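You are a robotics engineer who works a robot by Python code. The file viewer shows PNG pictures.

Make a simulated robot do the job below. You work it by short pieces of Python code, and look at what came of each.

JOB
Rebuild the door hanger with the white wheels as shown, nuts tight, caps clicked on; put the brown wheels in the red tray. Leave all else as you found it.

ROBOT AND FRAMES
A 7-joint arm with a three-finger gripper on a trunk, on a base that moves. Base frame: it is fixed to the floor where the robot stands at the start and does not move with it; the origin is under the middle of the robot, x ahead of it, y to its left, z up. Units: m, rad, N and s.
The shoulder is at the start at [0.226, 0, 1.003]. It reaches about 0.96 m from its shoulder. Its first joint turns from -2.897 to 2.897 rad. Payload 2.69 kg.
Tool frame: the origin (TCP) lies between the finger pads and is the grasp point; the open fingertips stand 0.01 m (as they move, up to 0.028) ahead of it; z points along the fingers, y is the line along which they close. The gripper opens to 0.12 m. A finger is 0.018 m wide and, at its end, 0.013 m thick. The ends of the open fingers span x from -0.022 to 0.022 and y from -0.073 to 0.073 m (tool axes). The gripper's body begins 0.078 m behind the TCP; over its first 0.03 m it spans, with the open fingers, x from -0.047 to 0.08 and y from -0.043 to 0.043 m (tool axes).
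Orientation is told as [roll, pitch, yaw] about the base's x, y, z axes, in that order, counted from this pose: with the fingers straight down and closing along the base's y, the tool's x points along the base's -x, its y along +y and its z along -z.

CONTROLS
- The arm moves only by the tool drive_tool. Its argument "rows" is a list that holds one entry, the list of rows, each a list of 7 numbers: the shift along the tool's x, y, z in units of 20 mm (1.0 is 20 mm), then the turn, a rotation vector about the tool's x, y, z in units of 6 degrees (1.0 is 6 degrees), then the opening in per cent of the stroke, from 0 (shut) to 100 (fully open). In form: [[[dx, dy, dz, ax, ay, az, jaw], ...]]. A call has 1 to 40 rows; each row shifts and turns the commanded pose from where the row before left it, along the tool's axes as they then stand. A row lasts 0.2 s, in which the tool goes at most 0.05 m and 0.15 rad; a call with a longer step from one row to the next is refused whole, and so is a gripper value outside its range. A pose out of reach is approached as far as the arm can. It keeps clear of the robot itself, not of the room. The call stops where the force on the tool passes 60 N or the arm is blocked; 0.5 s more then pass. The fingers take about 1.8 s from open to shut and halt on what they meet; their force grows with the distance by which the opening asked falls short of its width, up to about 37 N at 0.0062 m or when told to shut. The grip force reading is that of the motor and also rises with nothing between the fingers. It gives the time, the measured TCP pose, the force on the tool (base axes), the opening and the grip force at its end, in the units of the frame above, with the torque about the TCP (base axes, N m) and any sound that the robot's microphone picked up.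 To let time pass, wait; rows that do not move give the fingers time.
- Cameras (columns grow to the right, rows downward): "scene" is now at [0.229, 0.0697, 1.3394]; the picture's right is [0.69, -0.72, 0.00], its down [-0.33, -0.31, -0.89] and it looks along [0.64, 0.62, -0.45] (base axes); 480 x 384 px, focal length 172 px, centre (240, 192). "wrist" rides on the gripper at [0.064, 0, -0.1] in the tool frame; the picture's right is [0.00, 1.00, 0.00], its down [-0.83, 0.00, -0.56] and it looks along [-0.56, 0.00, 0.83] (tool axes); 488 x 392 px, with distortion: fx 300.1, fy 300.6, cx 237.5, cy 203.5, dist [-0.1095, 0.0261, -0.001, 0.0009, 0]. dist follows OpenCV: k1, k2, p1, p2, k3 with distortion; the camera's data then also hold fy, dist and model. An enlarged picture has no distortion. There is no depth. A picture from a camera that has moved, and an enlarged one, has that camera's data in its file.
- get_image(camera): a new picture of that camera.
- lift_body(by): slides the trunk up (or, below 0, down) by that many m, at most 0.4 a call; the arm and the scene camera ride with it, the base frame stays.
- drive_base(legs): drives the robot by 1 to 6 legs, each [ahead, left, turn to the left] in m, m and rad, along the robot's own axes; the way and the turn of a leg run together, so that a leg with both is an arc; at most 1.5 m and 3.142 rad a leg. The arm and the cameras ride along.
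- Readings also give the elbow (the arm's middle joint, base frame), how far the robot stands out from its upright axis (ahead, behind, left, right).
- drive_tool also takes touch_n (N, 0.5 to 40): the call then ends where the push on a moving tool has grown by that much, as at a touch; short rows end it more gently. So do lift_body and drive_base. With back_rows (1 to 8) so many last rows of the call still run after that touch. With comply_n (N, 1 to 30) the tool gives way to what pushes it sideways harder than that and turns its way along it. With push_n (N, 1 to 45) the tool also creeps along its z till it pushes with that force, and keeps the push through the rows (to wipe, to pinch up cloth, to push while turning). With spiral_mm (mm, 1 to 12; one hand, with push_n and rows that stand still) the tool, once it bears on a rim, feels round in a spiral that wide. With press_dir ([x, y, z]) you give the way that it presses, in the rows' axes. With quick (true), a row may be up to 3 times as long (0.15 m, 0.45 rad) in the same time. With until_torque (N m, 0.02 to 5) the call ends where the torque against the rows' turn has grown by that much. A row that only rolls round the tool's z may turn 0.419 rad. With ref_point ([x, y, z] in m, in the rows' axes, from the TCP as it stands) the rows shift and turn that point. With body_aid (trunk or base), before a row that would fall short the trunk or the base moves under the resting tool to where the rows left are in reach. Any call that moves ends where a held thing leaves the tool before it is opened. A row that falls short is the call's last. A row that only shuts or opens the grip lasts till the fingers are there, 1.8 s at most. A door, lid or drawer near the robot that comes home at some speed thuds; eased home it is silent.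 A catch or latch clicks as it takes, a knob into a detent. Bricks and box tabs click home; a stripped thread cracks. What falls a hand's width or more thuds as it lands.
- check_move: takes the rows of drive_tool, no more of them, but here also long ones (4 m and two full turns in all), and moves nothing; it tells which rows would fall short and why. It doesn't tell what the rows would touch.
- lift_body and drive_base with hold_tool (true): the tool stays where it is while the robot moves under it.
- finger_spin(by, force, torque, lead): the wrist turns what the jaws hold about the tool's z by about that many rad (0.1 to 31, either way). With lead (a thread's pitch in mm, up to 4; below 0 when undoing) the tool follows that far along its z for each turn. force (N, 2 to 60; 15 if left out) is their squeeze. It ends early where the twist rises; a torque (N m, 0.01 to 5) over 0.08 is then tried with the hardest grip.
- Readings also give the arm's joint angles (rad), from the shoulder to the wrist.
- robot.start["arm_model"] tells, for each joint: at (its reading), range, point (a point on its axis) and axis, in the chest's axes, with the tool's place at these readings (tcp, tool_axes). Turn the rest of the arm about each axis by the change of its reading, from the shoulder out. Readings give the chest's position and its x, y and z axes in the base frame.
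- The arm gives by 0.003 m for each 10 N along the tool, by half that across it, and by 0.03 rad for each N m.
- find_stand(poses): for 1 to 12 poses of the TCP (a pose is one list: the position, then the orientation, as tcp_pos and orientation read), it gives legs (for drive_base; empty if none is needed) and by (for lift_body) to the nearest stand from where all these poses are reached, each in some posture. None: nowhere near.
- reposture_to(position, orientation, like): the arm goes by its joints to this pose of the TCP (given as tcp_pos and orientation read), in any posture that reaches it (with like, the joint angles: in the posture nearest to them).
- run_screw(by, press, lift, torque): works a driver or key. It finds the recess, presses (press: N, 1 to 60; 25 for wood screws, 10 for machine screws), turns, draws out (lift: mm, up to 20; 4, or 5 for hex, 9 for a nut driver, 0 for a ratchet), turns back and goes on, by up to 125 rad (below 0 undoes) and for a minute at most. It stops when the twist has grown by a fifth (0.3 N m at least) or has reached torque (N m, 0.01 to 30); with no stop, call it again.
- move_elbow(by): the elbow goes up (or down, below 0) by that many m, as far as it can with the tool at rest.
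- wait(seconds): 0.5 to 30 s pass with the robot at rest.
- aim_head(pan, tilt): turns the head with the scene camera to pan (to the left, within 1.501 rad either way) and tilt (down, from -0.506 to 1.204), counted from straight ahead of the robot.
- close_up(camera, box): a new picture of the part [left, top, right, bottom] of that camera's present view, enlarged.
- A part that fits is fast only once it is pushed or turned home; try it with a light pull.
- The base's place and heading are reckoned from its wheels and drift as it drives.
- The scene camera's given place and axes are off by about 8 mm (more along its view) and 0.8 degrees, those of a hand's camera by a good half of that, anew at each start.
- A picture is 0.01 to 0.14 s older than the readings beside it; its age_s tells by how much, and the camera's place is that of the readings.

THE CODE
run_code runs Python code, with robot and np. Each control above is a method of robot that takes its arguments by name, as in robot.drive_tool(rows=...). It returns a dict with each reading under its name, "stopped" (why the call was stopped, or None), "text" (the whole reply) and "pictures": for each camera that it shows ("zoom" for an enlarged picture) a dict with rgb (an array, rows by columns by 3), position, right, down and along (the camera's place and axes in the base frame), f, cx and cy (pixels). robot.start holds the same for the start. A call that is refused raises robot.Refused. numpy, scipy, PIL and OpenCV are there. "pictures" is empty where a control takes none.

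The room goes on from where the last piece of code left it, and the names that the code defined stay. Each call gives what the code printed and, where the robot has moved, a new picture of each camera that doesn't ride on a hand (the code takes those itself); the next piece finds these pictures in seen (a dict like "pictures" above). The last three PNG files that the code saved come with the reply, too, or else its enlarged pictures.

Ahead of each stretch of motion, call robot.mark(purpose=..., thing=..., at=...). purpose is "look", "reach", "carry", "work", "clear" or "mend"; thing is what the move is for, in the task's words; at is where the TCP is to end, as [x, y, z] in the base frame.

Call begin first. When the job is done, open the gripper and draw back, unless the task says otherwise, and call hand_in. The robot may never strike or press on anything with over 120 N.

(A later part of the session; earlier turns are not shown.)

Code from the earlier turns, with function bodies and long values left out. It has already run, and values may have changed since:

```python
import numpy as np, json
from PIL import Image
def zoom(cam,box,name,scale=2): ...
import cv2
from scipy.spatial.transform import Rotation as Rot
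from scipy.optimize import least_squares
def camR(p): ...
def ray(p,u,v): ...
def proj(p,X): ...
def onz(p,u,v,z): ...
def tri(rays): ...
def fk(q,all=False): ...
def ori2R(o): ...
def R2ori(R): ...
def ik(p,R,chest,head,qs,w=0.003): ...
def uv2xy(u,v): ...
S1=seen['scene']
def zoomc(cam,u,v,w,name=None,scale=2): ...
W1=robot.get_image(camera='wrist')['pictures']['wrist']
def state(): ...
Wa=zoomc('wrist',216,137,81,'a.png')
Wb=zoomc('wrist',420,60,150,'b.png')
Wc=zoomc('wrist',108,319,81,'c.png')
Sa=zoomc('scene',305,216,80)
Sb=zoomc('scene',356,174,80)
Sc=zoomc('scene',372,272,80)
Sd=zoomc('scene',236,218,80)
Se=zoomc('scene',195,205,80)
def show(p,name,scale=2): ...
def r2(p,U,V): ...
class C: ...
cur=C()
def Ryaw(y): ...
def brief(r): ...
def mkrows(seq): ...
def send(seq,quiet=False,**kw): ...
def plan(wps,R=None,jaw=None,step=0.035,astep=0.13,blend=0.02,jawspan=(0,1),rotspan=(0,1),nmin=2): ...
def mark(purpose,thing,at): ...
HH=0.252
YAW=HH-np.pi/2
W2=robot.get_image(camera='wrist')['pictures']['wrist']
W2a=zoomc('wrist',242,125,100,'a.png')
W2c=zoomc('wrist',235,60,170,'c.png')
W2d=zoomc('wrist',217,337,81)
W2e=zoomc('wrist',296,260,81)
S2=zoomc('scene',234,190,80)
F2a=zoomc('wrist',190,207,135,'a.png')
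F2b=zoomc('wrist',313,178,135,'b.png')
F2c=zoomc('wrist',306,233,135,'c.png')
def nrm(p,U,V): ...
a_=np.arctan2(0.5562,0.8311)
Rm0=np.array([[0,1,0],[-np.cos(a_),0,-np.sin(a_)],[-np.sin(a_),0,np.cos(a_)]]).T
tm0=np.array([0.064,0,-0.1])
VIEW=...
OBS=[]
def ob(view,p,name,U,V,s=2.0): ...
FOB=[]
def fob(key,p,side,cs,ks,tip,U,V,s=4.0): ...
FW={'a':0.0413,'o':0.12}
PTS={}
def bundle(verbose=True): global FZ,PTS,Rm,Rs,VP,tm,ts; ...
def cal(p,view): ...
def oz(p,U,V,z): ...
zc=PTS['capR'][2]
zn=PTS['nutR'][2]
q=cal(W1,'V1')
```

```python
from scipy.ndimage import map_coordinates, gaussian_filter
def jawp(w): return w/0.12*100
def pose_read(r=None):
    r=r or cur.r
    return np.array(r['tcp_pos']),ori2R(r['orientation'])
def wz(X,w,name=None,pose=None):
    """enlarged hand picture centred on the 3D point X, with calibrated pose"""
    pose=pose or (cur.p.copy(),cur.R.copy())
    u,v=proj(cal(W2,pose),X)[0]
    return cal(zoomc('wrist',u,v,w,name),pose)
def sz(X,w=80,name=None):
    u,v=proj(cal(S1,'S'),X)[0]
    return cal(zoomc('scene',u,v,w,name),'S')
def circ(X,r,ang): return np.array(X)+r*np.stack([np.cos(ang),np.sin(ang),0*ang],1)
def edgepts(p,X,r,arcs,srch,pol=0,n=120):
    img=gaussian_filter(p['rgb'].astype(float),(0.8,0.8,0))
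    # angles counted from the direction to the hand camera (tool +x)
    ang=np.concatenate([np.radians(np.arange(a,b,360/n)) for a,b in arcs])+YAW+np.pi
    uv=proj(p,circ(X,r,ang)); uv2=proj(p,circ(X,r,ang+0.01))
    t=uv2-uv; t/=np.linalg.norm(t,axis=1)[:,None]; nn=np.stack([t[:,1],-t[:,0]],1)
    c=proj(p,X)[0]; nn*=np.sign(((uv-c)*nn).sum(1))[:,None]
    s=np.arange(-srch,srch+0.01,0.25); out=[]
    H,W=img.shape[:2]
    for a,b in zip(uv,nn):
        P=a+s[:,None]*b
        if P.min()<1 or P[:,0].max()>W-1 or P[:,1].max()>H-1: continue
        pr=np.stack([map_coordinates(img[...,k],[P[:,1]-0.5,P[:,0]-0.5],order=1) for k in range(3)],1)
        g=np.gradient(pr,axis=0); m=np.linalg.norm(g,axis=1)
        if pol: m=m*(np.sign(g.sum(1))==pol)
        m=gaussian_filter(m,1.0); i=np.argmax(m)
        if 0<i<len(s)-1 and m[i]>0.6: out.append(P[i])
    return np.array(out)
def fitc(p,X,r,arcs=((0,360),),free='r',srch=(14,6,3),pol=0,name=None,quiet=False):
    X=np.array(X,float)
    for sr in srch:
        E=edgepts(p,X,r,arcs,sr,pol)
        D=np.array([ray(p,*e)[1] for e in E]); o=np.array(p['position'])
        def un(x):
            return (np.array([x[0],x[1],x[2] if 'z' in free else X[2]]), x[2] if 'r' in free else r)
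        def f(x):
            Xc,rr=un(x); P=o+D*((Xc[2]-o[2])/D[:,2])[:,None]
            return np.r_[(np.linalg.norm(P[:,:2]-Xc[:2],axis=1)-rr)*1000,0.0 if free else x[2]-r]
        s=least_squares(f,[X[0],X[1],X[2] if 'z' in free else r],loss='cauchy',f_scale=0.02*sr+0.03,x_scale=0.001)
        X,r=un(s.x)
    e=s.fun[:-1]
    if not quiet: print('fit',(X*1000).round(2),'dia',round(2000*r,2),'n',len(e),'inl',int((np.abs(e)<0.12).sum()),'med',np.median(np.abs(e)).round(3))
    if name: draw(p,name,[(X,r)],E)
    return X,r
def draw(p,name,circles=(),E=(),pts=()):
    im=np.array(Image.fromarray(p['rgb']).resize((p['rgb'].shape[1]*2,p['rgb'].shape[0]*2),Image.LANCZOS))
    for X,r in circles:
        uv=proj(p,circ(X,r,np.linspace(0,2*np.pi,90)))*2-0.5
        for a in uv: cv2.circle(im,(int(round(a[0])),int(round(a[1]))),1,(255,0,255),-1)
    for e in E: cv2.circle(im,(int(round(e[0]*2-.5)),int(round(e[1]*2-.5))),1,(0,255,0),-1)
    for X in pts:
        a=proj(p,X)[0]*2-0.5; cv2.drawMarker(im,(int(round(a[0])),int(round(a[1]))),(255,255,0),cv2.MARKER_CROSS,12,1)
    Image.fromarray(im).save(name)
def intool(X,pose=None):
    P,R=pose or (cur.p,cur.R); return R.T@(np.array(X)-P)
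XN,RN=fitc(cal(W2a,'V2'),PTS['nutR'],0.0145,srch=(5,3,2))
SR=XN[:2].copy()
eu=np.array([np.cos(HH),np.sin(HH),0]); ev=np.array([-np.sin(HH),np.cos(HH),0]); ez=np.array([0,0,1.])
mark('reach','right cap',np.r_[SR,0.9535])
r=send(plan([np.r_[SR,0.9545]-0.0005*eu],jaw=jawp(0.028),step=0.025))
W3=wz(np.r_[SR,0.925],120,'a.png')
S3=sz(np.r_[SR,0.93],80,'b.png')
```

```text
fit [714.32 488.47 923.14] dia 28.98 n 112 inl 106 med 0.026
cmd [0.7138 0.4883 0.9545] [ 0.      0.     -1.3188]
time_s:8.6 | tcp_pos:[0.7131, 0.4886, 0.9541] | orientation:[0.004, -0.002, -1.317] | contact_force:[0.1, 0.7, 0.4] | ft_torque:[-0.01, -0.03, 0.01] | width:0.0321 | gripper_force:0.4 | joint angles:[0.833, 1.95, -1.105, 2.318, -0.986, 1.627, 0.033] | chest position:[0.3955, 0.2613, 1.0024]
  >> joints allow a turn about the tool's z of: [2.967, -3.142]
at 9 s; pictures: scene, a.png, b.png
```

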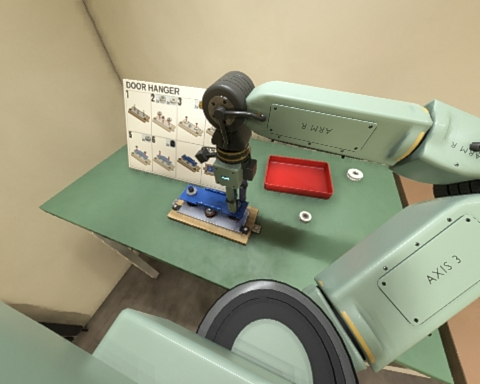

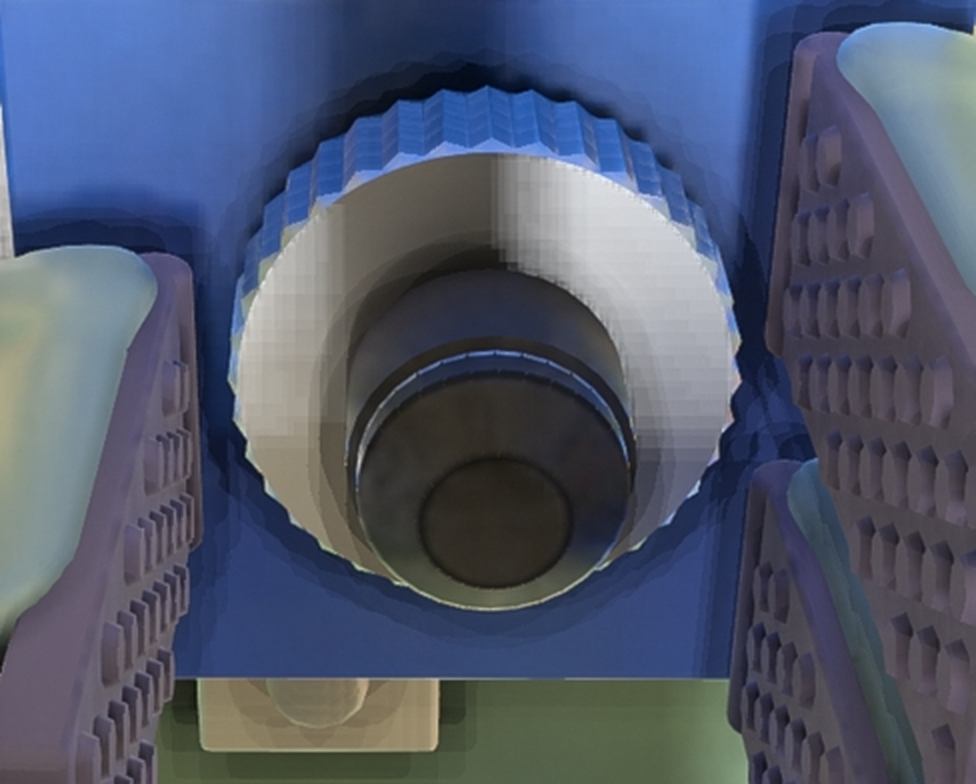

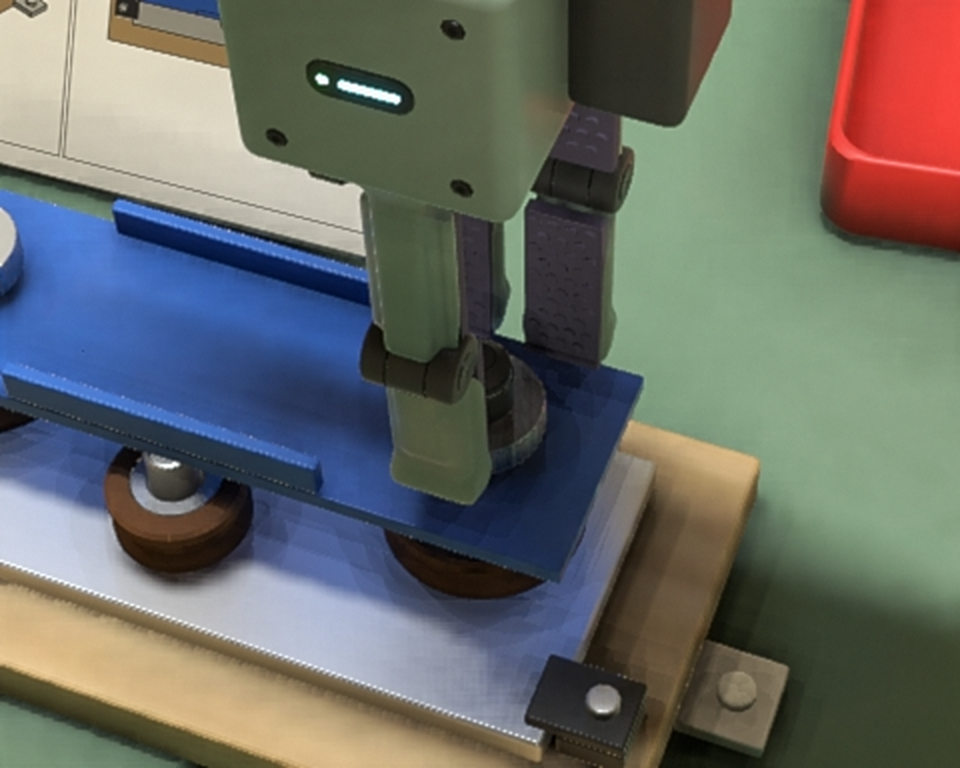

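```python
X,_=fitc(W3,XN,RN,arcs=[(-125,125)],free='z',name='a.png'); print(intool(X)*1000)
Xc,rc=fitc(W3,PTS['capR'],0.004,free='r',srch=(8,4,2),pol=1); print(intool(Xc)*1000)
Xc2,rc2=fitc(cal(W2a,'V2'),PTS['capR'],0.004,free='r',srch=(5,3,2),pol=1)
def tip_tool(p,U,V,z):
    d=Rm@np.r_[nrm(p,U,V),1]; return (tm+d*(z-tm[2])/d[2])*1000
for U,V in [(191,256),(204,548),(795,37),(765,350),(753,468),(727,728)]: print(tip_tool(W3,U,V,0.0278))
```

```text
fit [714.26 488.66 924.59] dia 28.98 n 72 inl 50 med 0.045
[ 0.194   0.4892 29.9073]
fit [714.49 488.2  939.1 ] dia 8.33 n 120 inl 120 med 0.026
[-0.3016  0.5965 15.4035]
fit [714.24 488.56 939.1 ] dia 8.34 n 120 inl 120 med 0.017
[  9.3982 -16.1073  27.8   ]
[ -9.4931 -16.091   27.8   ]
[22.0458 16.0465 27.8   ]
[ 3.8127 16.1412 27.8   ]
[-3.8395 16.1406 27.8   ]
[-22.4972  16.1669  27.8   ]
at 9 s; pictures: a.png
```

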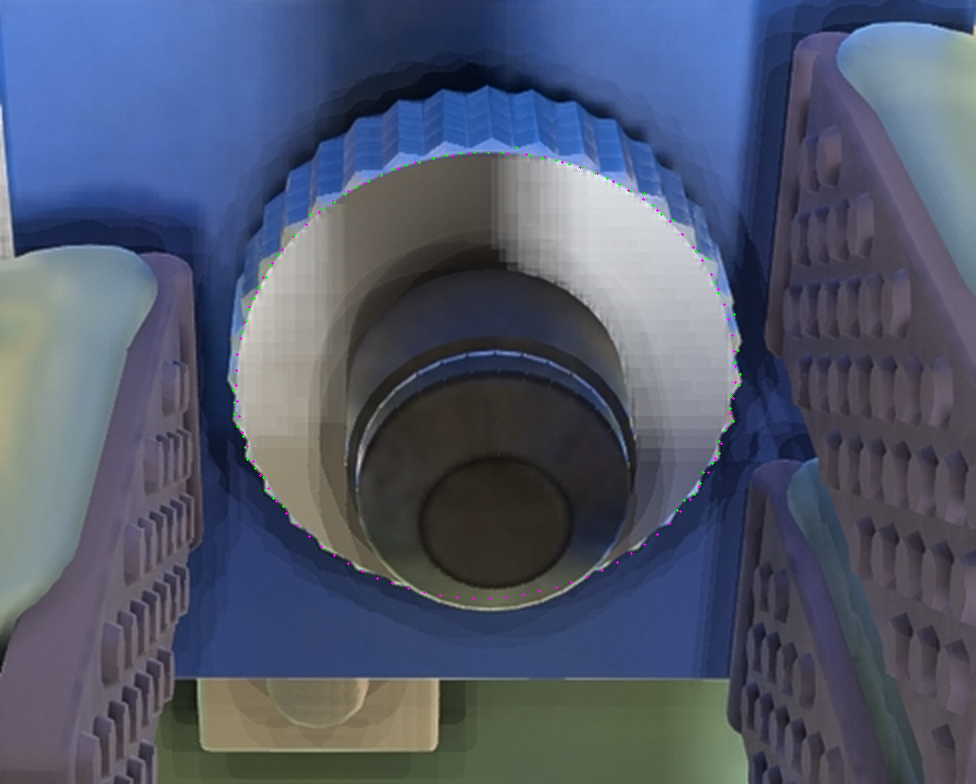

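```python
def still(n,jaw=None): return [(cur.p.copy(),cur.R.copy(),cur.jaw if jaw is None else jaw)]*n
def ft(r=None):
    r=r or cur.r; return cur.R.T@np.array(r['contact_force']),cur.R.T@np.array(r['ft_torque'])
mark('work','right cap',np.r_[SR,0.985])
r=send(still(3,0)); print(ft())
W4=wz(np.r_[SR,0.925],120,'a.png')
Xc,rc=fitc(W4,PTS['capR'],0.00417,free='r',srch=(8,4,2),pol=1); print(intool(Xc)*1000)
```

```text
cmd [0.7138 0.4883 0.9545] [ 0.      0.     -1.3188]
time_s:10.0 | tcp_pos:[0.7129, 0.4886, 0.954] | orientation:[0.004, -0.002, -1.317] | contact_force:[-0.3, -0.2, 0.0] | ft_torque:[-0.03, 0.02, 0.0] | width:0.0148 | gripper_force:37.0 | joint angles:[0.833, 1.95, -1.105, 2.32, -0.986, 1.627, 0.033] | chest position:[0.3955, 0.2613, 1.0024]
  >> mean force: [0.12, 0.28, 0.1]
  >> joints allow a turn about the tool's z of: [2.967, -3.142]
(array([-0.1189, -0.3404,  0.    ]), array([ 0.0268, -0.0241,  0.    ]))
fit [714.63 488.07 939.1 ] dia 8.36 n 114 inl 113 med 0.029
[-0.4659  0.7013 15.4035]
at 10 s; pictures: scene, a.png
```

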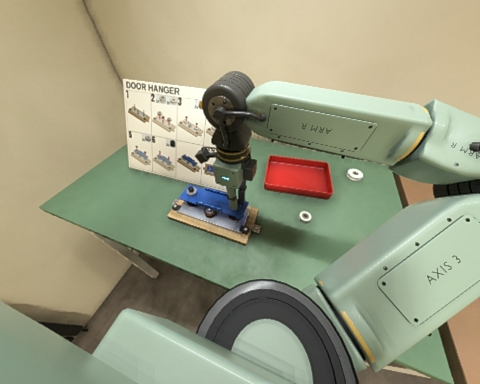

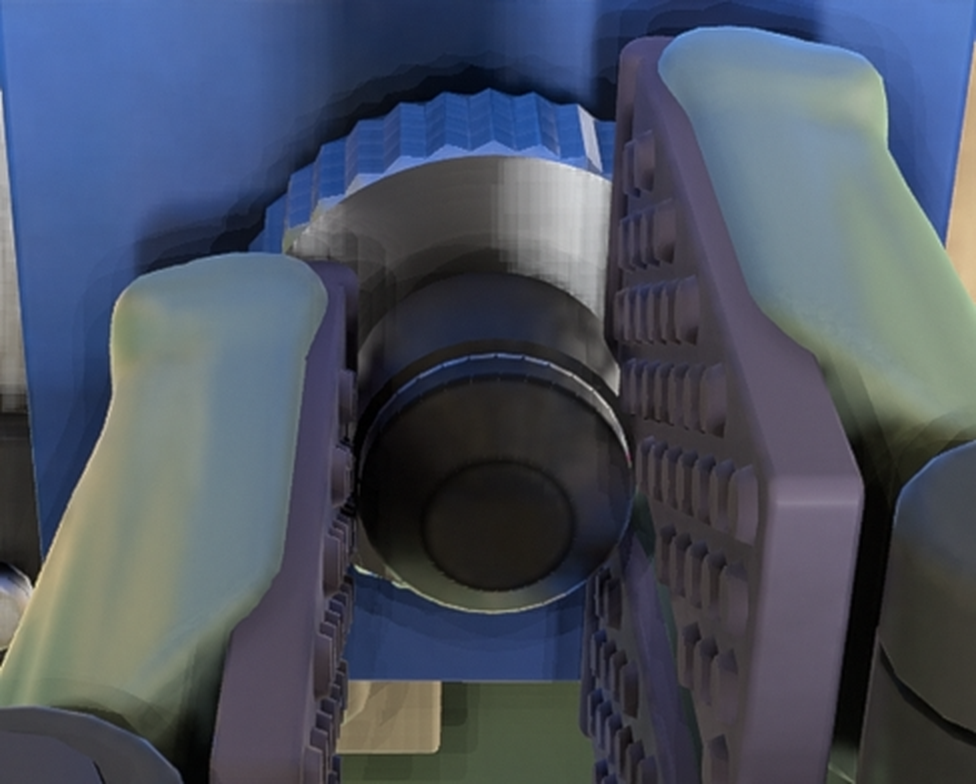

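```python
G={}  # grasp poses
G['capR']=cur.p.copy()
def line(d,n,jaw=None,R=None):
    return [(cur.p+np.array(d)*(i+1)/n,cur.R.copy(),cur.jaw if jaw is None else jaw) for i in range(n)]
p0=cur.p.copy()
seq=[(p0+ez*z,cur.R.copy(),0) for z in np.cumsum([0.002]*4+[0.004]*5)]
r=send(seq,touch_n=35)
W5=wz(np.r_[SR,0.937],130,'a.png')
S5=sz(np.r_[SR,0.93],80,'b.png')
```

```text
cmd [0.7138 0.4883 0.9825] [ 0.      0.     -1.3188]
time_s:12.2 | tcp_pos:[0.7124, 0.4885, 0.9829] | orientation:[0.004, -0.002, -1.317] | contact_force:[0.4, -0.1, -0.2] | ft_torque:[0.03, 0.03, 0.02] | width:0.0148 | gripper_force:36.6 | joint angles:[0.833, 1.976, -1.045, 2.269, -0.93, 1.674, 0.019] | chest position:[0.3955, 0.2613, 1.0024]
  >> joints allow a turn about the tool's z of: [2.967, -3.142]
  >> heard: pop
at 12 s; pictures: scene, a.png, b.png
```

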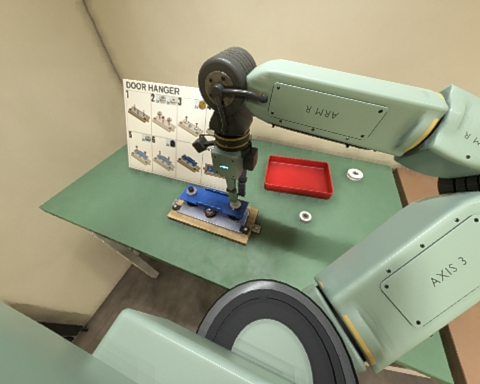

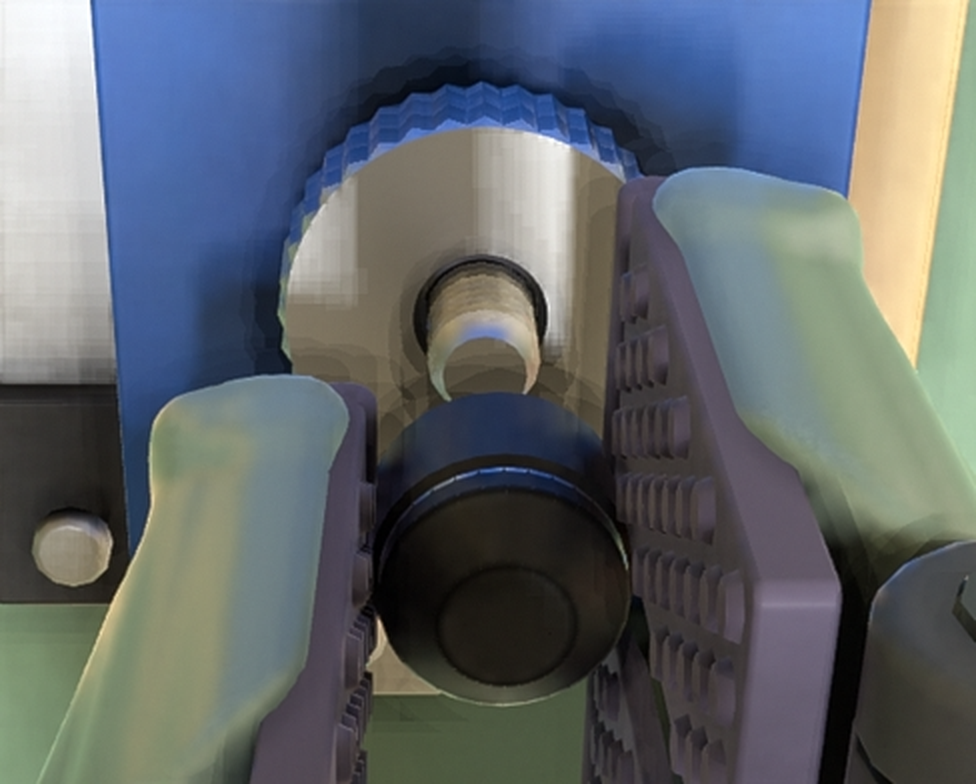

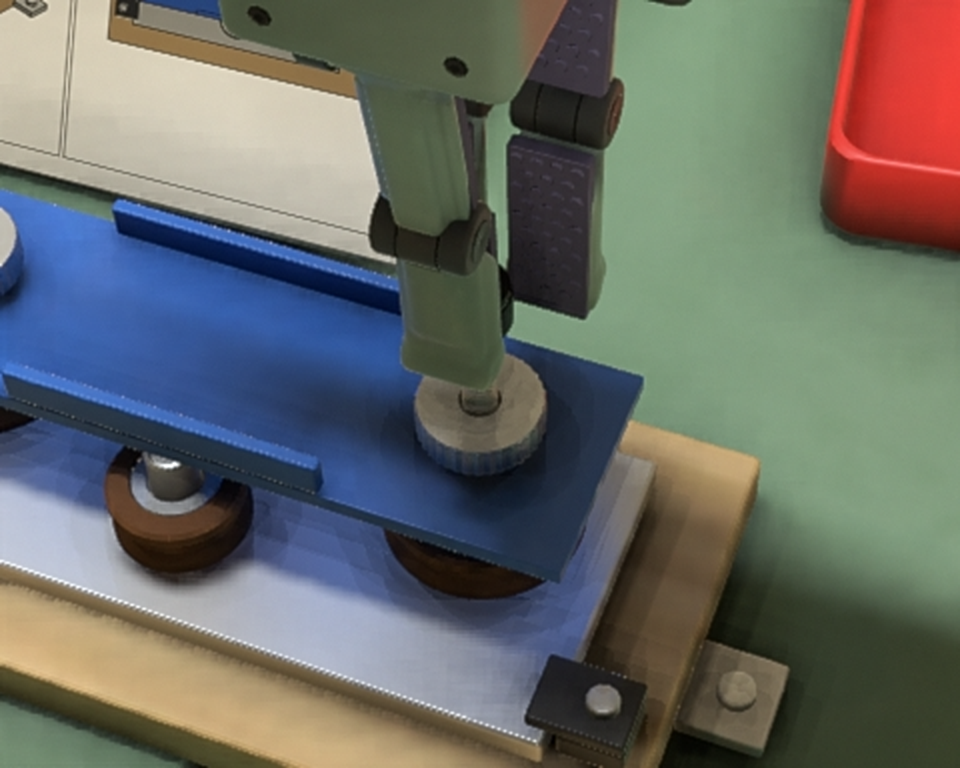

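```python
Xc,rc=fitc(W5,PTS['capR']+ez*0.028,0.00417,free='r',srch=(8,4,2),pol=1); print(intool(Xc)*1000)
PK={'capR':uv2xy(0.835,0.165)}
def resync(r=None,keepxy=True):
    """after a stop: take the height from the reading"""
    P,R=pose_read(r)
    if keepxy: cur.p=np.r_[cur.p[:2],P[2]]
    else: cur.p=P
def touchdown(dz,step=0.002,n=2.0,**kw):
    k=int(np.ceil(dz/step)); r=send(line(-ez*dz,k),touch_n=n,**kw)
    if r['stopped']: resync(r)
    return r
mark('carry','right cap',np.r_[PK['capR'],0.878])
seq=plan([np.r_[PK['capR'],0.975],np.r_[PK['capR'],0.886]],blend=0.05)
print(robot.check_move(rows=[mkrows(seq)])['text'])
r=send(seq)
r=touchdown(0.014,step=0.0015)
W6=wz(cur.p-ez*0.025,130,'a.png')
```

```text
fit [714.7  488.09 967.1 ] dia 8.36 n 111 inl 110 med 0.03
[-0.4706  0.7793 15.4035]
every row is in reach
cmd [0.7619 0.3795 0.886 ] [ 0.      0.     -1.3188]
time_s:14.2 | tcp_pos:[0.7594, 0.3794, 0.8853] | orientation:[0.001, -0.001, -1.319] | contact_force:[0.7, 0.4, -0.1] | ft_torque:[-0.03, -0.03, -0.01] | width:0.0148 | gripper_force:36.9 | joint angles:[1.199, 1.742, -1.211, 2.457, -1.185, 1.66, -0.255] | chest position:[0.3955, 0.2613, 1.0022]
  >> joints allow a turn about the tool's z of: [1.571, -2.793]
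cmd [0.7619 0.3795 0.872 ] [ 0.      0.     -1.3188]
time_s:16.3 | tcp_pos:[0.7607, 0.3794, 0.878] | orientation:[0.001, -0.001, -1.319] | contact_force:[0.8, -0.2, 0.4] | ft_torque:[-0.01, 0.02, -0.06] | width:0.0148 | gripper_force:37.4 | joint angles:[1.199, 1.733, -1.232, 2.464, -1.206, 1.651, -0.253] | chest position:[0.3955, 0.2613, 1.0021]
  >> joints allow a turn about the tool's z of: [1.745, -2.793]
  >> stopped in row 8: the force on the tool changed by as much as was asked; the commanded pose now lies on the row's line, as far along as the tool got
  STOPPED: stopped in row 8: the force on the tool changed by as much as was asked; the commanded pose now lies on the row's line, as far along as the tool got
at 16 s; pictures: scene, a.png
```

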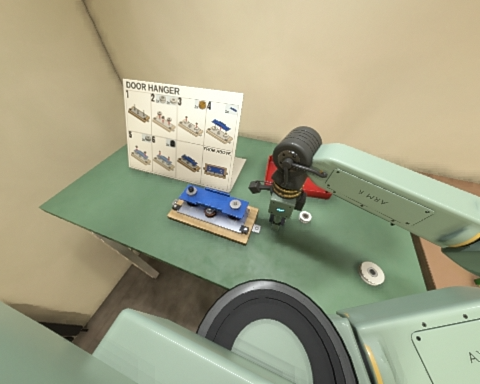

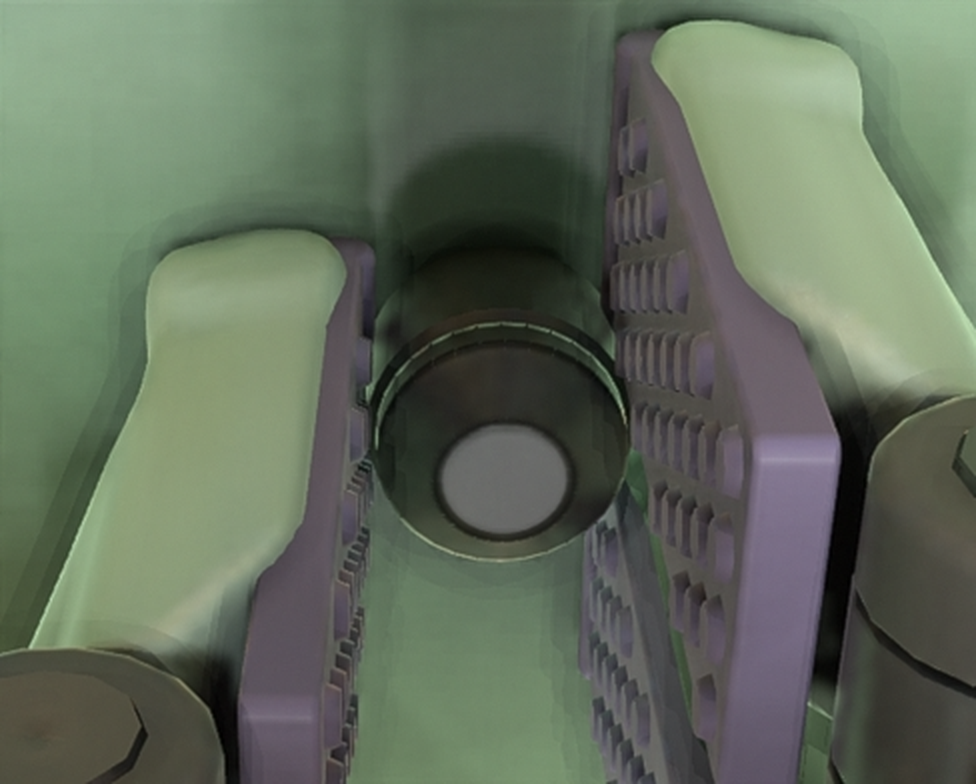

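```python
G['capR_park']=cur.p.copy(); RD={'capR_park':pose_read()}
SL=np.array([0.6804,0.6202])
mark('clear','right cap',np.r_[PK['capR'],0.92])
r=send(still(1,jawp(0.030)),quiet=True)
W7=wz(cur.p-ez*0.025,130)
Xc,rc=fitc(W7,cur.p-ez*0.0154,0.00417,free='r',srch=(8,4,2),pol=1); print(intool(Xc)*1000)
mark('reach','left cap',np.r_[SL,0.9545])
seq=plan([np.r_[PK['capR'],0.99],np.r_[SL,0.995],np.r_[SL-0.0006*eu[:2],0.975]],blend=0.035)
r=send(seq)
W8=wz(np.r_[SL,0.925],120,'a.png')
Xc,rc=fitc(W8,np.r_[SL,0.9391],0.00417,free='r',srch=(14,6,2),pol=1); print(intool(Xc)*1000)
X,_=fitc(W8,np.r_[SL,0.9231],RN,arcs=[(-125,125)],free='r',name='a.png'); print(intool(X)*1000)
```

```text
fit [762.39 379.45 862.6 ] dia 8.33 n 120 inl 120 med 0.027
[-0.1387  0.4922 15.4   ]
cmd [0.6798 0.6201 0.975 ] [ 0.      0.     -1.3188]
time_s:20.1 | tcp_pos:[0.6789, 0.6197, 0.9746] | orientation:[0.002, -0.003, -1.319] | contact_force:[-0.6, 0.3, 1.0] | ft_torque:[0.03, 0.0, -0.01] | width:0.0295 | gripper_force:0.1 | joint angles:[0.337, 1.944, -1.199, 2.046, -1.066, 1.709, 0.255] | chest position:[0.3944, 0.2609, 1.0006]
  >> joints allow a turn about the tool's z of: [2.793, -3.316]
fit [680.91 619.69 939.1 ] dia 9.77 n 55 inl 35 med 0.085
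[-0.6235  0.9665 35.9   ]
fit [680.88 620.63 923.1 ] dia 29.44 n 69 inl 35 med 0.118
[ 0.2933  1.17   51.9   ]
at 20 s; pictures: scene, a.png
```

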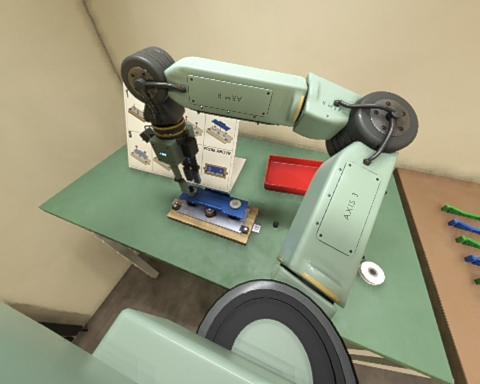

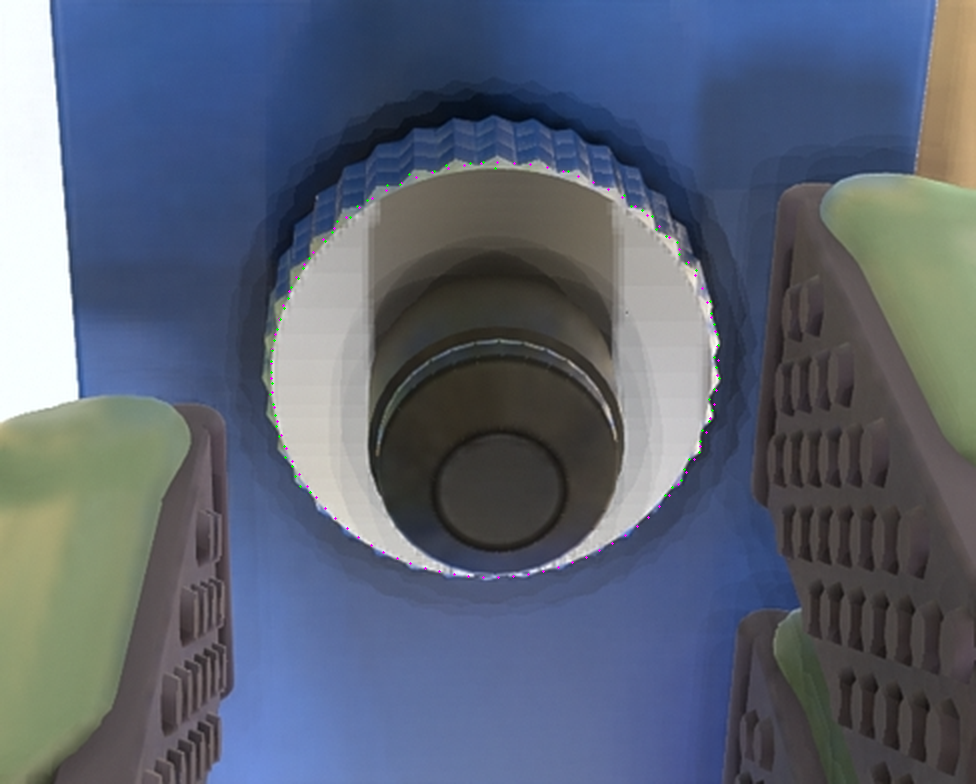

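```python
Xc,rc=fitc(W8,oz(W8,501,492,0.9391),0.00417,free='r',srch=(3,2),pol=1); print(intool(Xc)*1000)
SL=Xc[:2].copy()
r=send(plan([np.r_[SL-0.0006*eu[:2],0.9545]],step=0.012))
W9=wz(np.r_[SL,0.925],120)
Xc,rc=fitc(W9,np.r_[SL,0.9391],0.00417,free='r',srch=(5,3,2),pol=1,name='a.png'); d=intool(Xc); print(d*1000)
```

```text
fit [680.7  620.46 939.1 ] dia 8.35 n 120 inl 120 med 0.025
[ 0.1791  0.9588 35.9   ]
cmd [0.6801 0.6203 0.9545] [ 0.      0.     -1.3188]
time_s:21.0 | tcp_pos:[0.6786, 0.6193, 0.9549] | orientation:[0.002, -0.001, -1.319] | contact_force:[-0.3, -0.4, 0.1] | ft_torque:[0.0, -0.03, 0.04] | width:0.0295 | gripper_force:0.0 | joint angles:[0.34, 1.923, -1.234, 2.079, -1.1, 1.677, 0.264] | chest position:[0.3944, 0.261, 1.0006]
  >> joints allow a turn about the tool's z of: [2.793, -3.316]
fit [681.12 620.52 939.1 ] dia 8.33 n 120 inl 119 med 0.028
[-0.0493  1.0141 15.4   ]
at 21 s; pictures: scene, a.png
```

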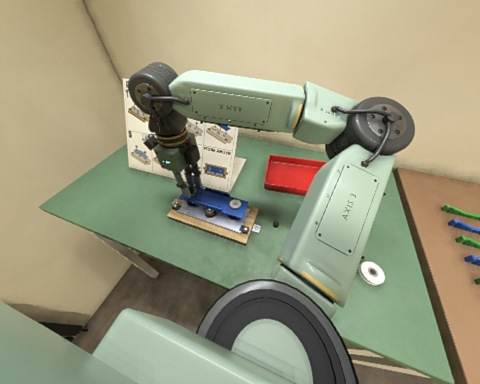

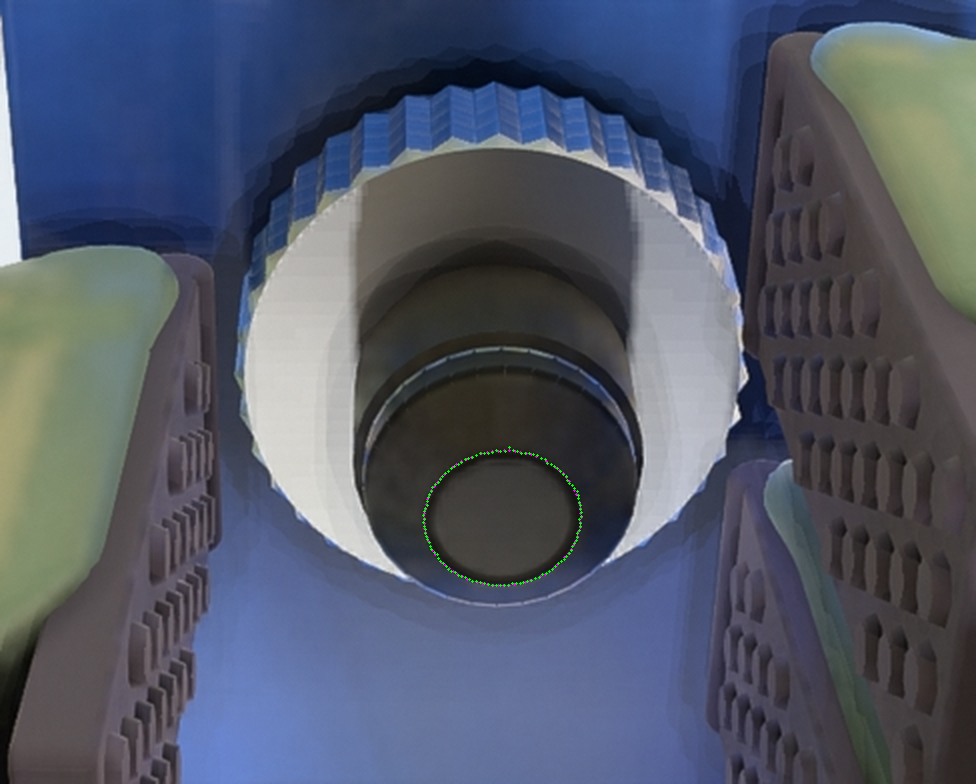

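```python
mark('work','left cap',np.r_[SL,0.9825])
P=cur.p+cur.R@np.array([0.0003,0.0003,0])
r=send([(P,cur.R.copy(),jawp(0.02))]+[(P,cur.R.copy(),0)]*2)
G['capL']=cur.p.copy()
p0=cur.p.copy()
r=send([(p0+ez*z,cur.R.copy(),0) for z in np.cumsum([0.002]*4+[0.005]*4)],touch_n=35)
W10=wz(np.r_[SL,0.937],130,'a.png')
Xc,rc=fitc(W10,cur.p-ez*0.0154+0.0007*eu,0.00417,free='r',srch=(6,3,2),pol=1); print(intool(Xc)*1000)
```

```text
cmd [0.6803 0.6207 0.9545] [ 0.      0.     -1.3188]
time_s:22.4 | tcp_pos:[0.6789, 0.6197, 0.9547] | orientation:[0.001, -0.001, -1.319] | contact_force:[-1.4, -0.4, 0.2] | ft_torque:[0.0, 0.05, -0.03] | width:0.0147 | gripper_force:37.2 | joint angles:[0.34, 1.922, -1.236, 2.075, -1.1, 1.677, 0.262] | chest position:[0.3943, 0.2609, 1.0006]
  >> mean force: [-2.5, -0.79, -0.12]
  >> joints allow a turn about the tool's z of: [2.793, -3.316]
cmd [0.6803 0.6207 0.9825] [ 0.      0.     -1.3188]
time_s:24.4 | tcp_pos:[0.6784, 0.6197, 0.982] | orientation:[0.001, -0.001, -1.319] | contact_force:[0.8, 0.0, 0.0] | ft_torque:[0.0, -0.01, 0.0] | width:0.0147 | gripper_force:36.9 | joint angles:[0.337, 1.955, -1.189, 2.03, -1.054, 1.717, 0.246] | chest position:[0.3944, 0.261, 1.0006]
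  >> joints allow a turn about the tool's z of: [2.793, -3.316]
  >> heard: pop
fit [681.15 620.39 967.1 ] dia 8.38 n 108 inl 107 med 0.03
[-0.4764  0.7126 15.4   ]
at 24 s; pictures: scene, a.png
```

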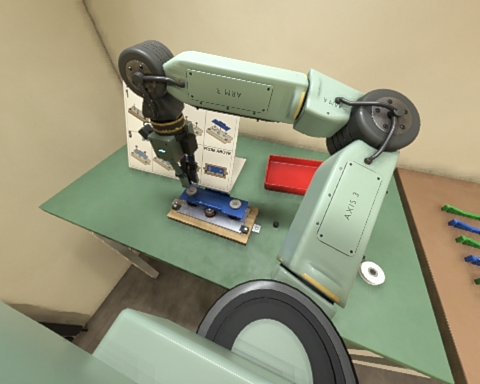

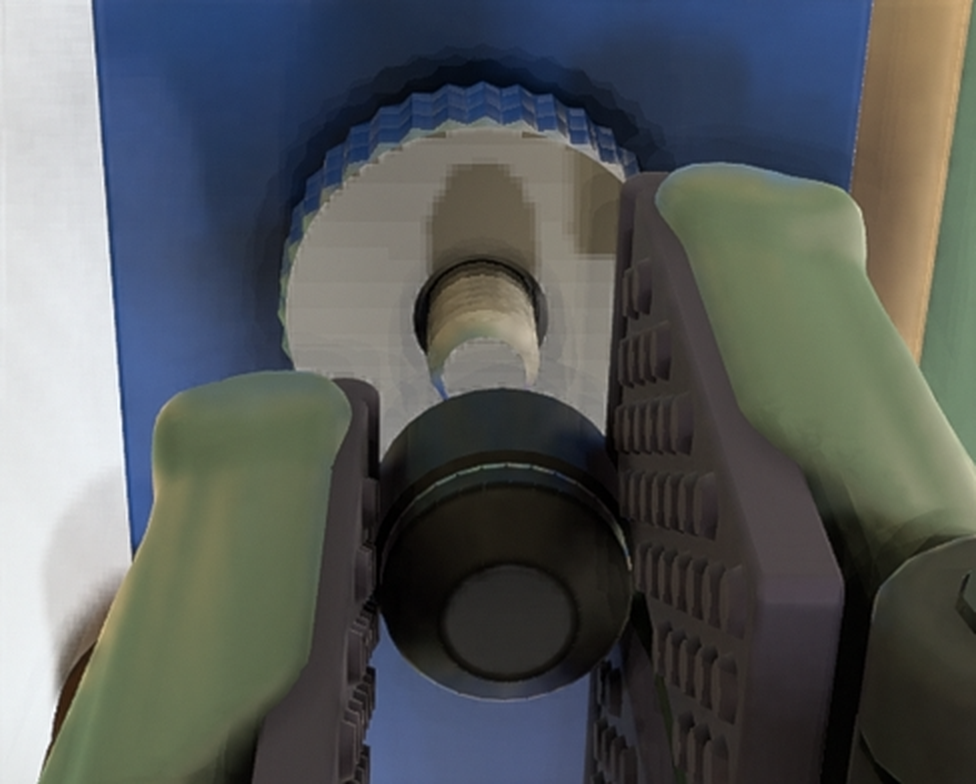

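```python
PK['capL']=uv2xy(0.815,0.55)
mark('carry','left cap',np.r_[PK['capL'],0.878])
r=send(plan([np.r_[PK['capL'],0.975],np.r_[PK['capL'],0.883]],blend=0.05),quiet=True)
r=touchdown(0.010,step=0.0015)
G['capL_park']=cur.p.copy()
assert r['stopped']
mark('clear','left cap',np.r_[PK['capL'],0.92])
r=send(still(1,jawp(0.030)),quiet=True)
W7=wz(cur.p-ez*0.025,130,'b.png')
Xc,rc=fitc(W7,cur.p-ez*0.0154+0.0005*eu,0.00417,free='r',srch=(6,3,2),pol=1); print(intool(Xc)*1000)
SL=np.array([0.6807,0.6204])
mark('reach','left nut',np.r_[SL,0.941])
seq=plan([np.r_[PK['capL'],0.98],np.r_[SL-0.0004*eu[:2],0.98],np.r_[SL-0.0004*eu[:2],0.9415]],blend=0.03,jaw=jawp(0.042),jawspan=(0.15,0.6),step=0.03)
r=send(seq)
W11=wz(np.r_[SL,0.920],150,'a.png')
```

```text
cmd [0.641  0.7455 0.873 ] [ 0.      0.     -1.3188]
time_s:28.1 | tcp_pos:[0.6403, 0.7447, 0.8779] | orientation:[0.002, -0.001, -1.319] | contact_force:[-0.2, 0.0, 0.4] | ft_torque:[-0.02, -0.01, -0.01] | width:0.0147 | gripper_force:37.1 | joint angles:[-0.047, 1.887, -1.524, 1.827, -1.253, 1.539, 0.316] | chest position:[0.3944, 0.2609, 1.0006]
  >> joints allow a turn about the tool's z of: [2.793, -3.316]
  >> stopped in row 6: the force on the tool changed by as much as was asked; the commanded pose now lies on the row's line, as far along as the tool got
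  STOPPED: stopped in row 6: the force on the tool changed by as much as was asked; the commanded pose now lies on the row's line, as far along as the tool got
fit [641.27 745.45 862.5 ] dia 8.31 n 120 inl 120 med 0.028
[-0.1501  0.2299 15.4   ]
cmd [0.6803 0.6203 0.9415] [ 0.      0.     -1.3188]
time_s:31.4 | tcp_pos:[0.6803, 0.62, 0.9406] | orientation:[0.001, 0.001, -1.319] | contact_force:[1.0, -0.6, 0.5] | ft_torque:[-0.01, 0.01, -0.02] | width:0.0415 | gripper_force:0.1 | joint angles:[0.347, 1.927, -1.267, 2.094, -1.112, 1.641, 0.257] | chest position:[0.3944, 0.261, 1.0006]
  >> joints allow a turn about the tool's z of: [2.793, -3.316]
at 31 s; pictures: scene, b.png, a.png
```

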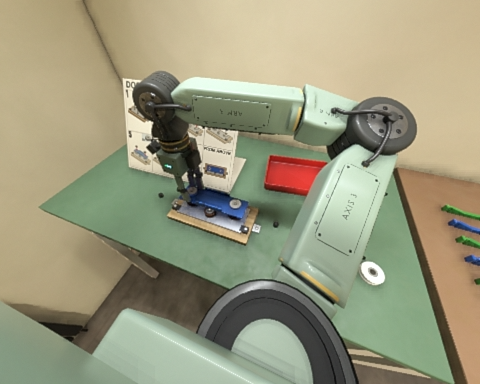

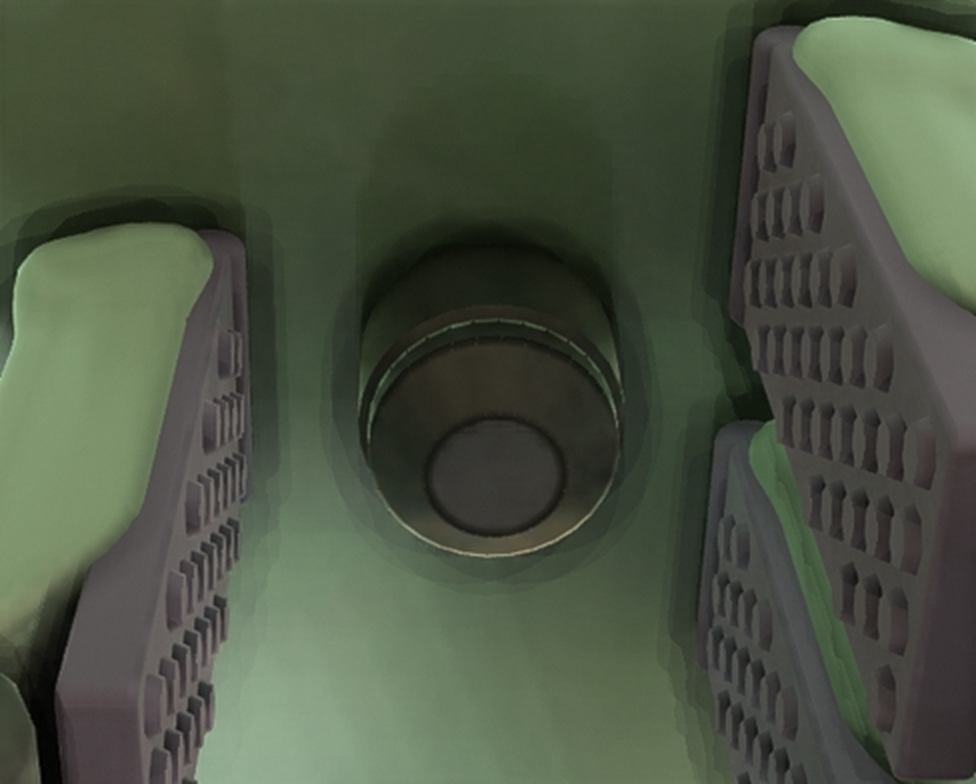

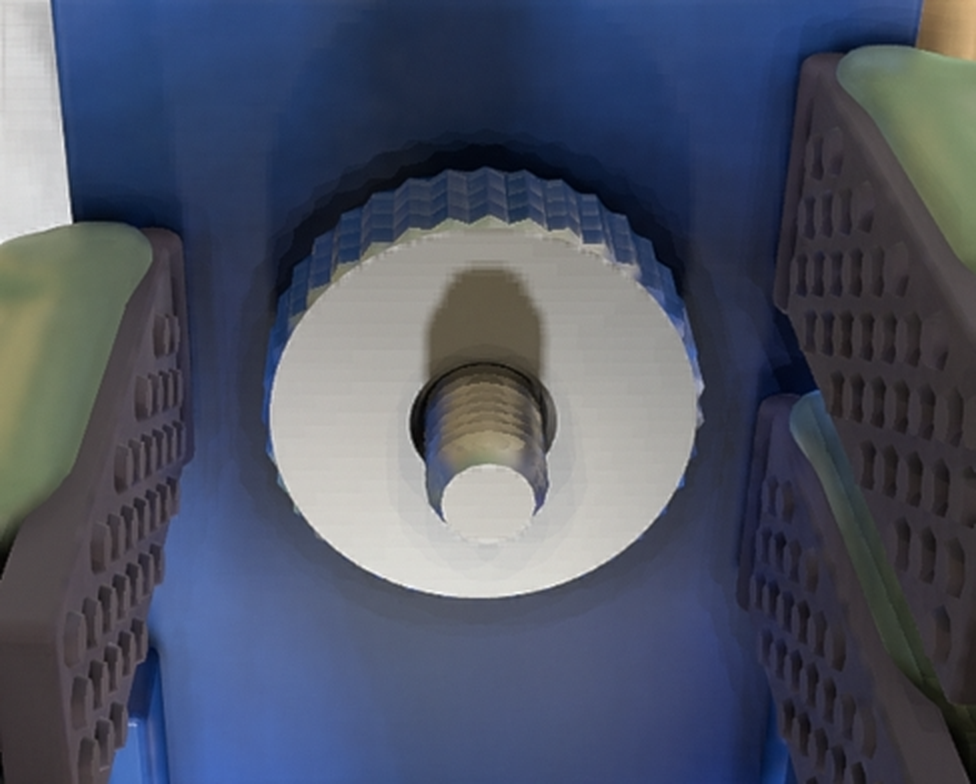

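```python
X,rr=fitc(W11,np.r_[SL,0.9231],RN,arcs=[(60,300)],free='r',srch=(8,3,2),pol=-1,name='a.png'); print(intool(X)*1000)
X2,rr=fitc(W11,X,0.005,arcs=[(-100,100)],free='r',srch=(4,2),pol=1); print(intool(X2)*1000)
X3,rr=fitc(W11,X,RN,arcs=[(60,300)],free='z',srch=(3,2),pol=-1); print(intool(X3)*1000)
# stud tip
o,d=ray(W11,488/2,504/2)
for z in (0.931,0.933,0.935): print(z,intool(o+d*(z-o[2])/d[2])*1000)
zt=0.933
print('tip dia',np.linalg.norm(oz(W11,441,504,zt)-oz(W11,535,504,zt)),'stud dia',np.linalg.norm(oz(W11,426,460,0.928)-oz(W11,547,460,0.928)))
Wt=wz(np.r_[SL,0.928],81,'b.png')
St=sz(np.r_[SR,0.925],40,'c.png')
```

```text
fit [680.56 619.74 923.1 ] dia 29.08 n 77 inl 77 med 0.009
[-0.6033  0.0971 18.4   ]
fit [680.61 619.56 923.1 ] dia 10.05 n 66 inl 55 med 0.051
[-0.7879  0.1051 18.4   ]
fit [680.48 619.96 923.49] dia 28.98 n 77 inl 77 med 0.003
[-0.3722  0.0793 18.0088]
0.931 [-1.999   0.1978 10.5   ]
0.933 [-0.7194  0.0929  8.5   ]
0.935 [ 0.5603 -0.0119  6.5   ]
tip dia 0.006005534375885044 stud dia 0.007984089323823128
at 31 s; pictures: a.png, b.png, c.png
```

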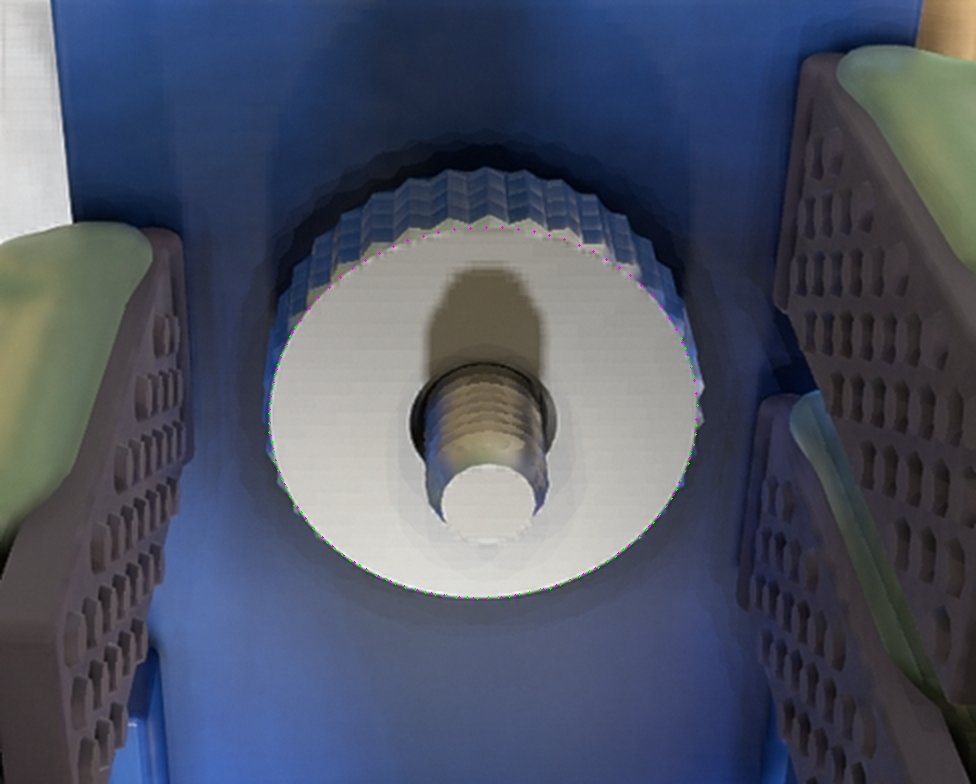

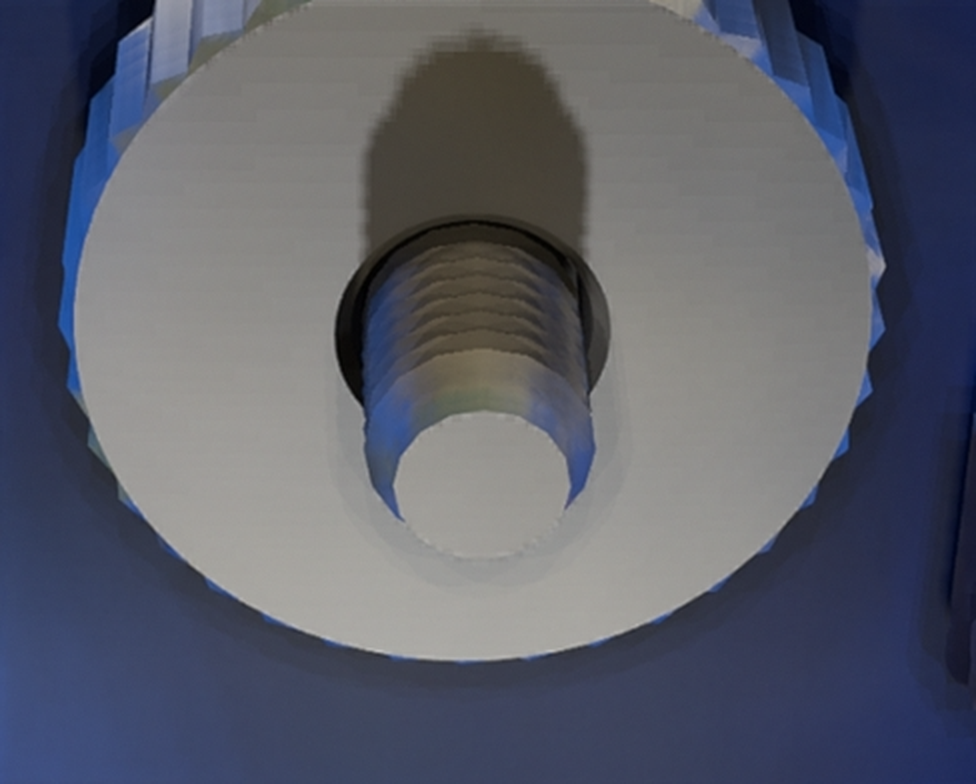

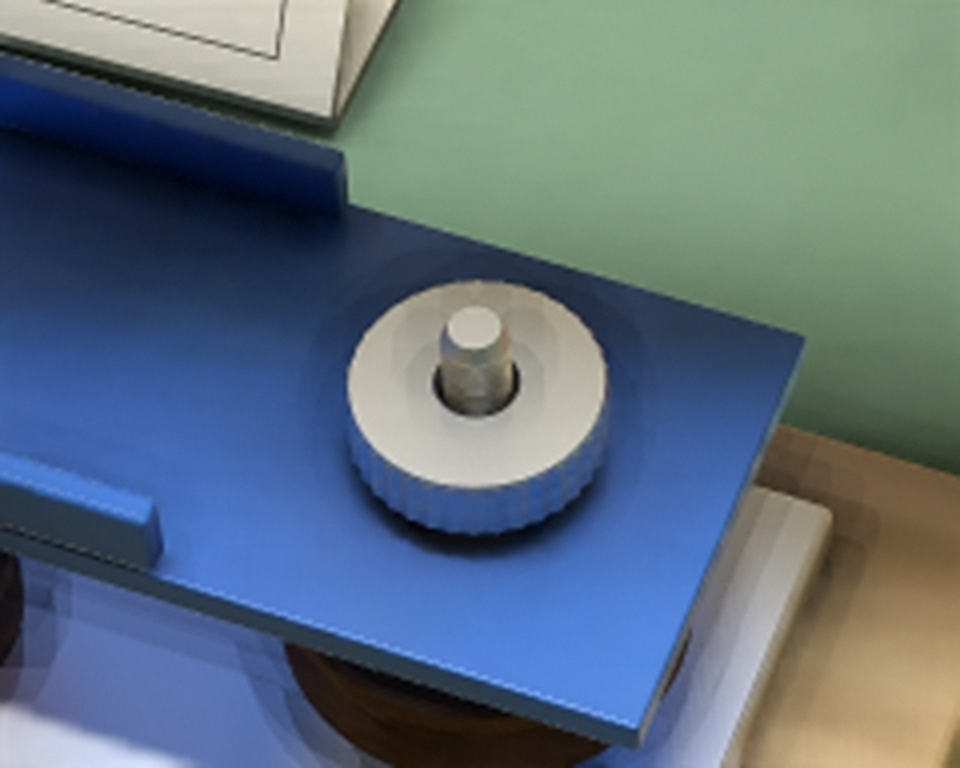

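```python
mark('work','left nut',np.r_[SL,0.96])
P=cur.p+cur.R@np.array([-0.0004,0.0,0])
r=send([(P,cur.R.copy(),jawp(0.036))],quiet=True)
G['nutL']=cur.p.copy()
r=robot.finger_spin(by=-6.28,force=20,torque=1.0,lead=-1.25); cur.r=r; brief(r)
pose=pose_read()
W12=wz(np.r_[SL,0.920],150,'a.png',pose=pose)
```

```text
time_s:64.4 | tcp_pos:[0.6784, 0.6189, 0.9429] | orientation:[-0.003, -0.003, -1.331] | contact_force:[0.1, 0.1, -0.5] | ft_torque:[0.0, -0.01, 0.0] | width:0.0438 | gripper_force:0.0 | joint angles:[0.374, 2.016, -1.306, 2.089, -1.052, 1.564, 0.227] | chest position:[0.3952, 0.2614, 1.0001]
  >> mean force: [0.17, -0.21, -0.02]
  >> fingers rolled: -6.283
  >> strokes: 4
at 64 s; pictures: scene, a.png
```

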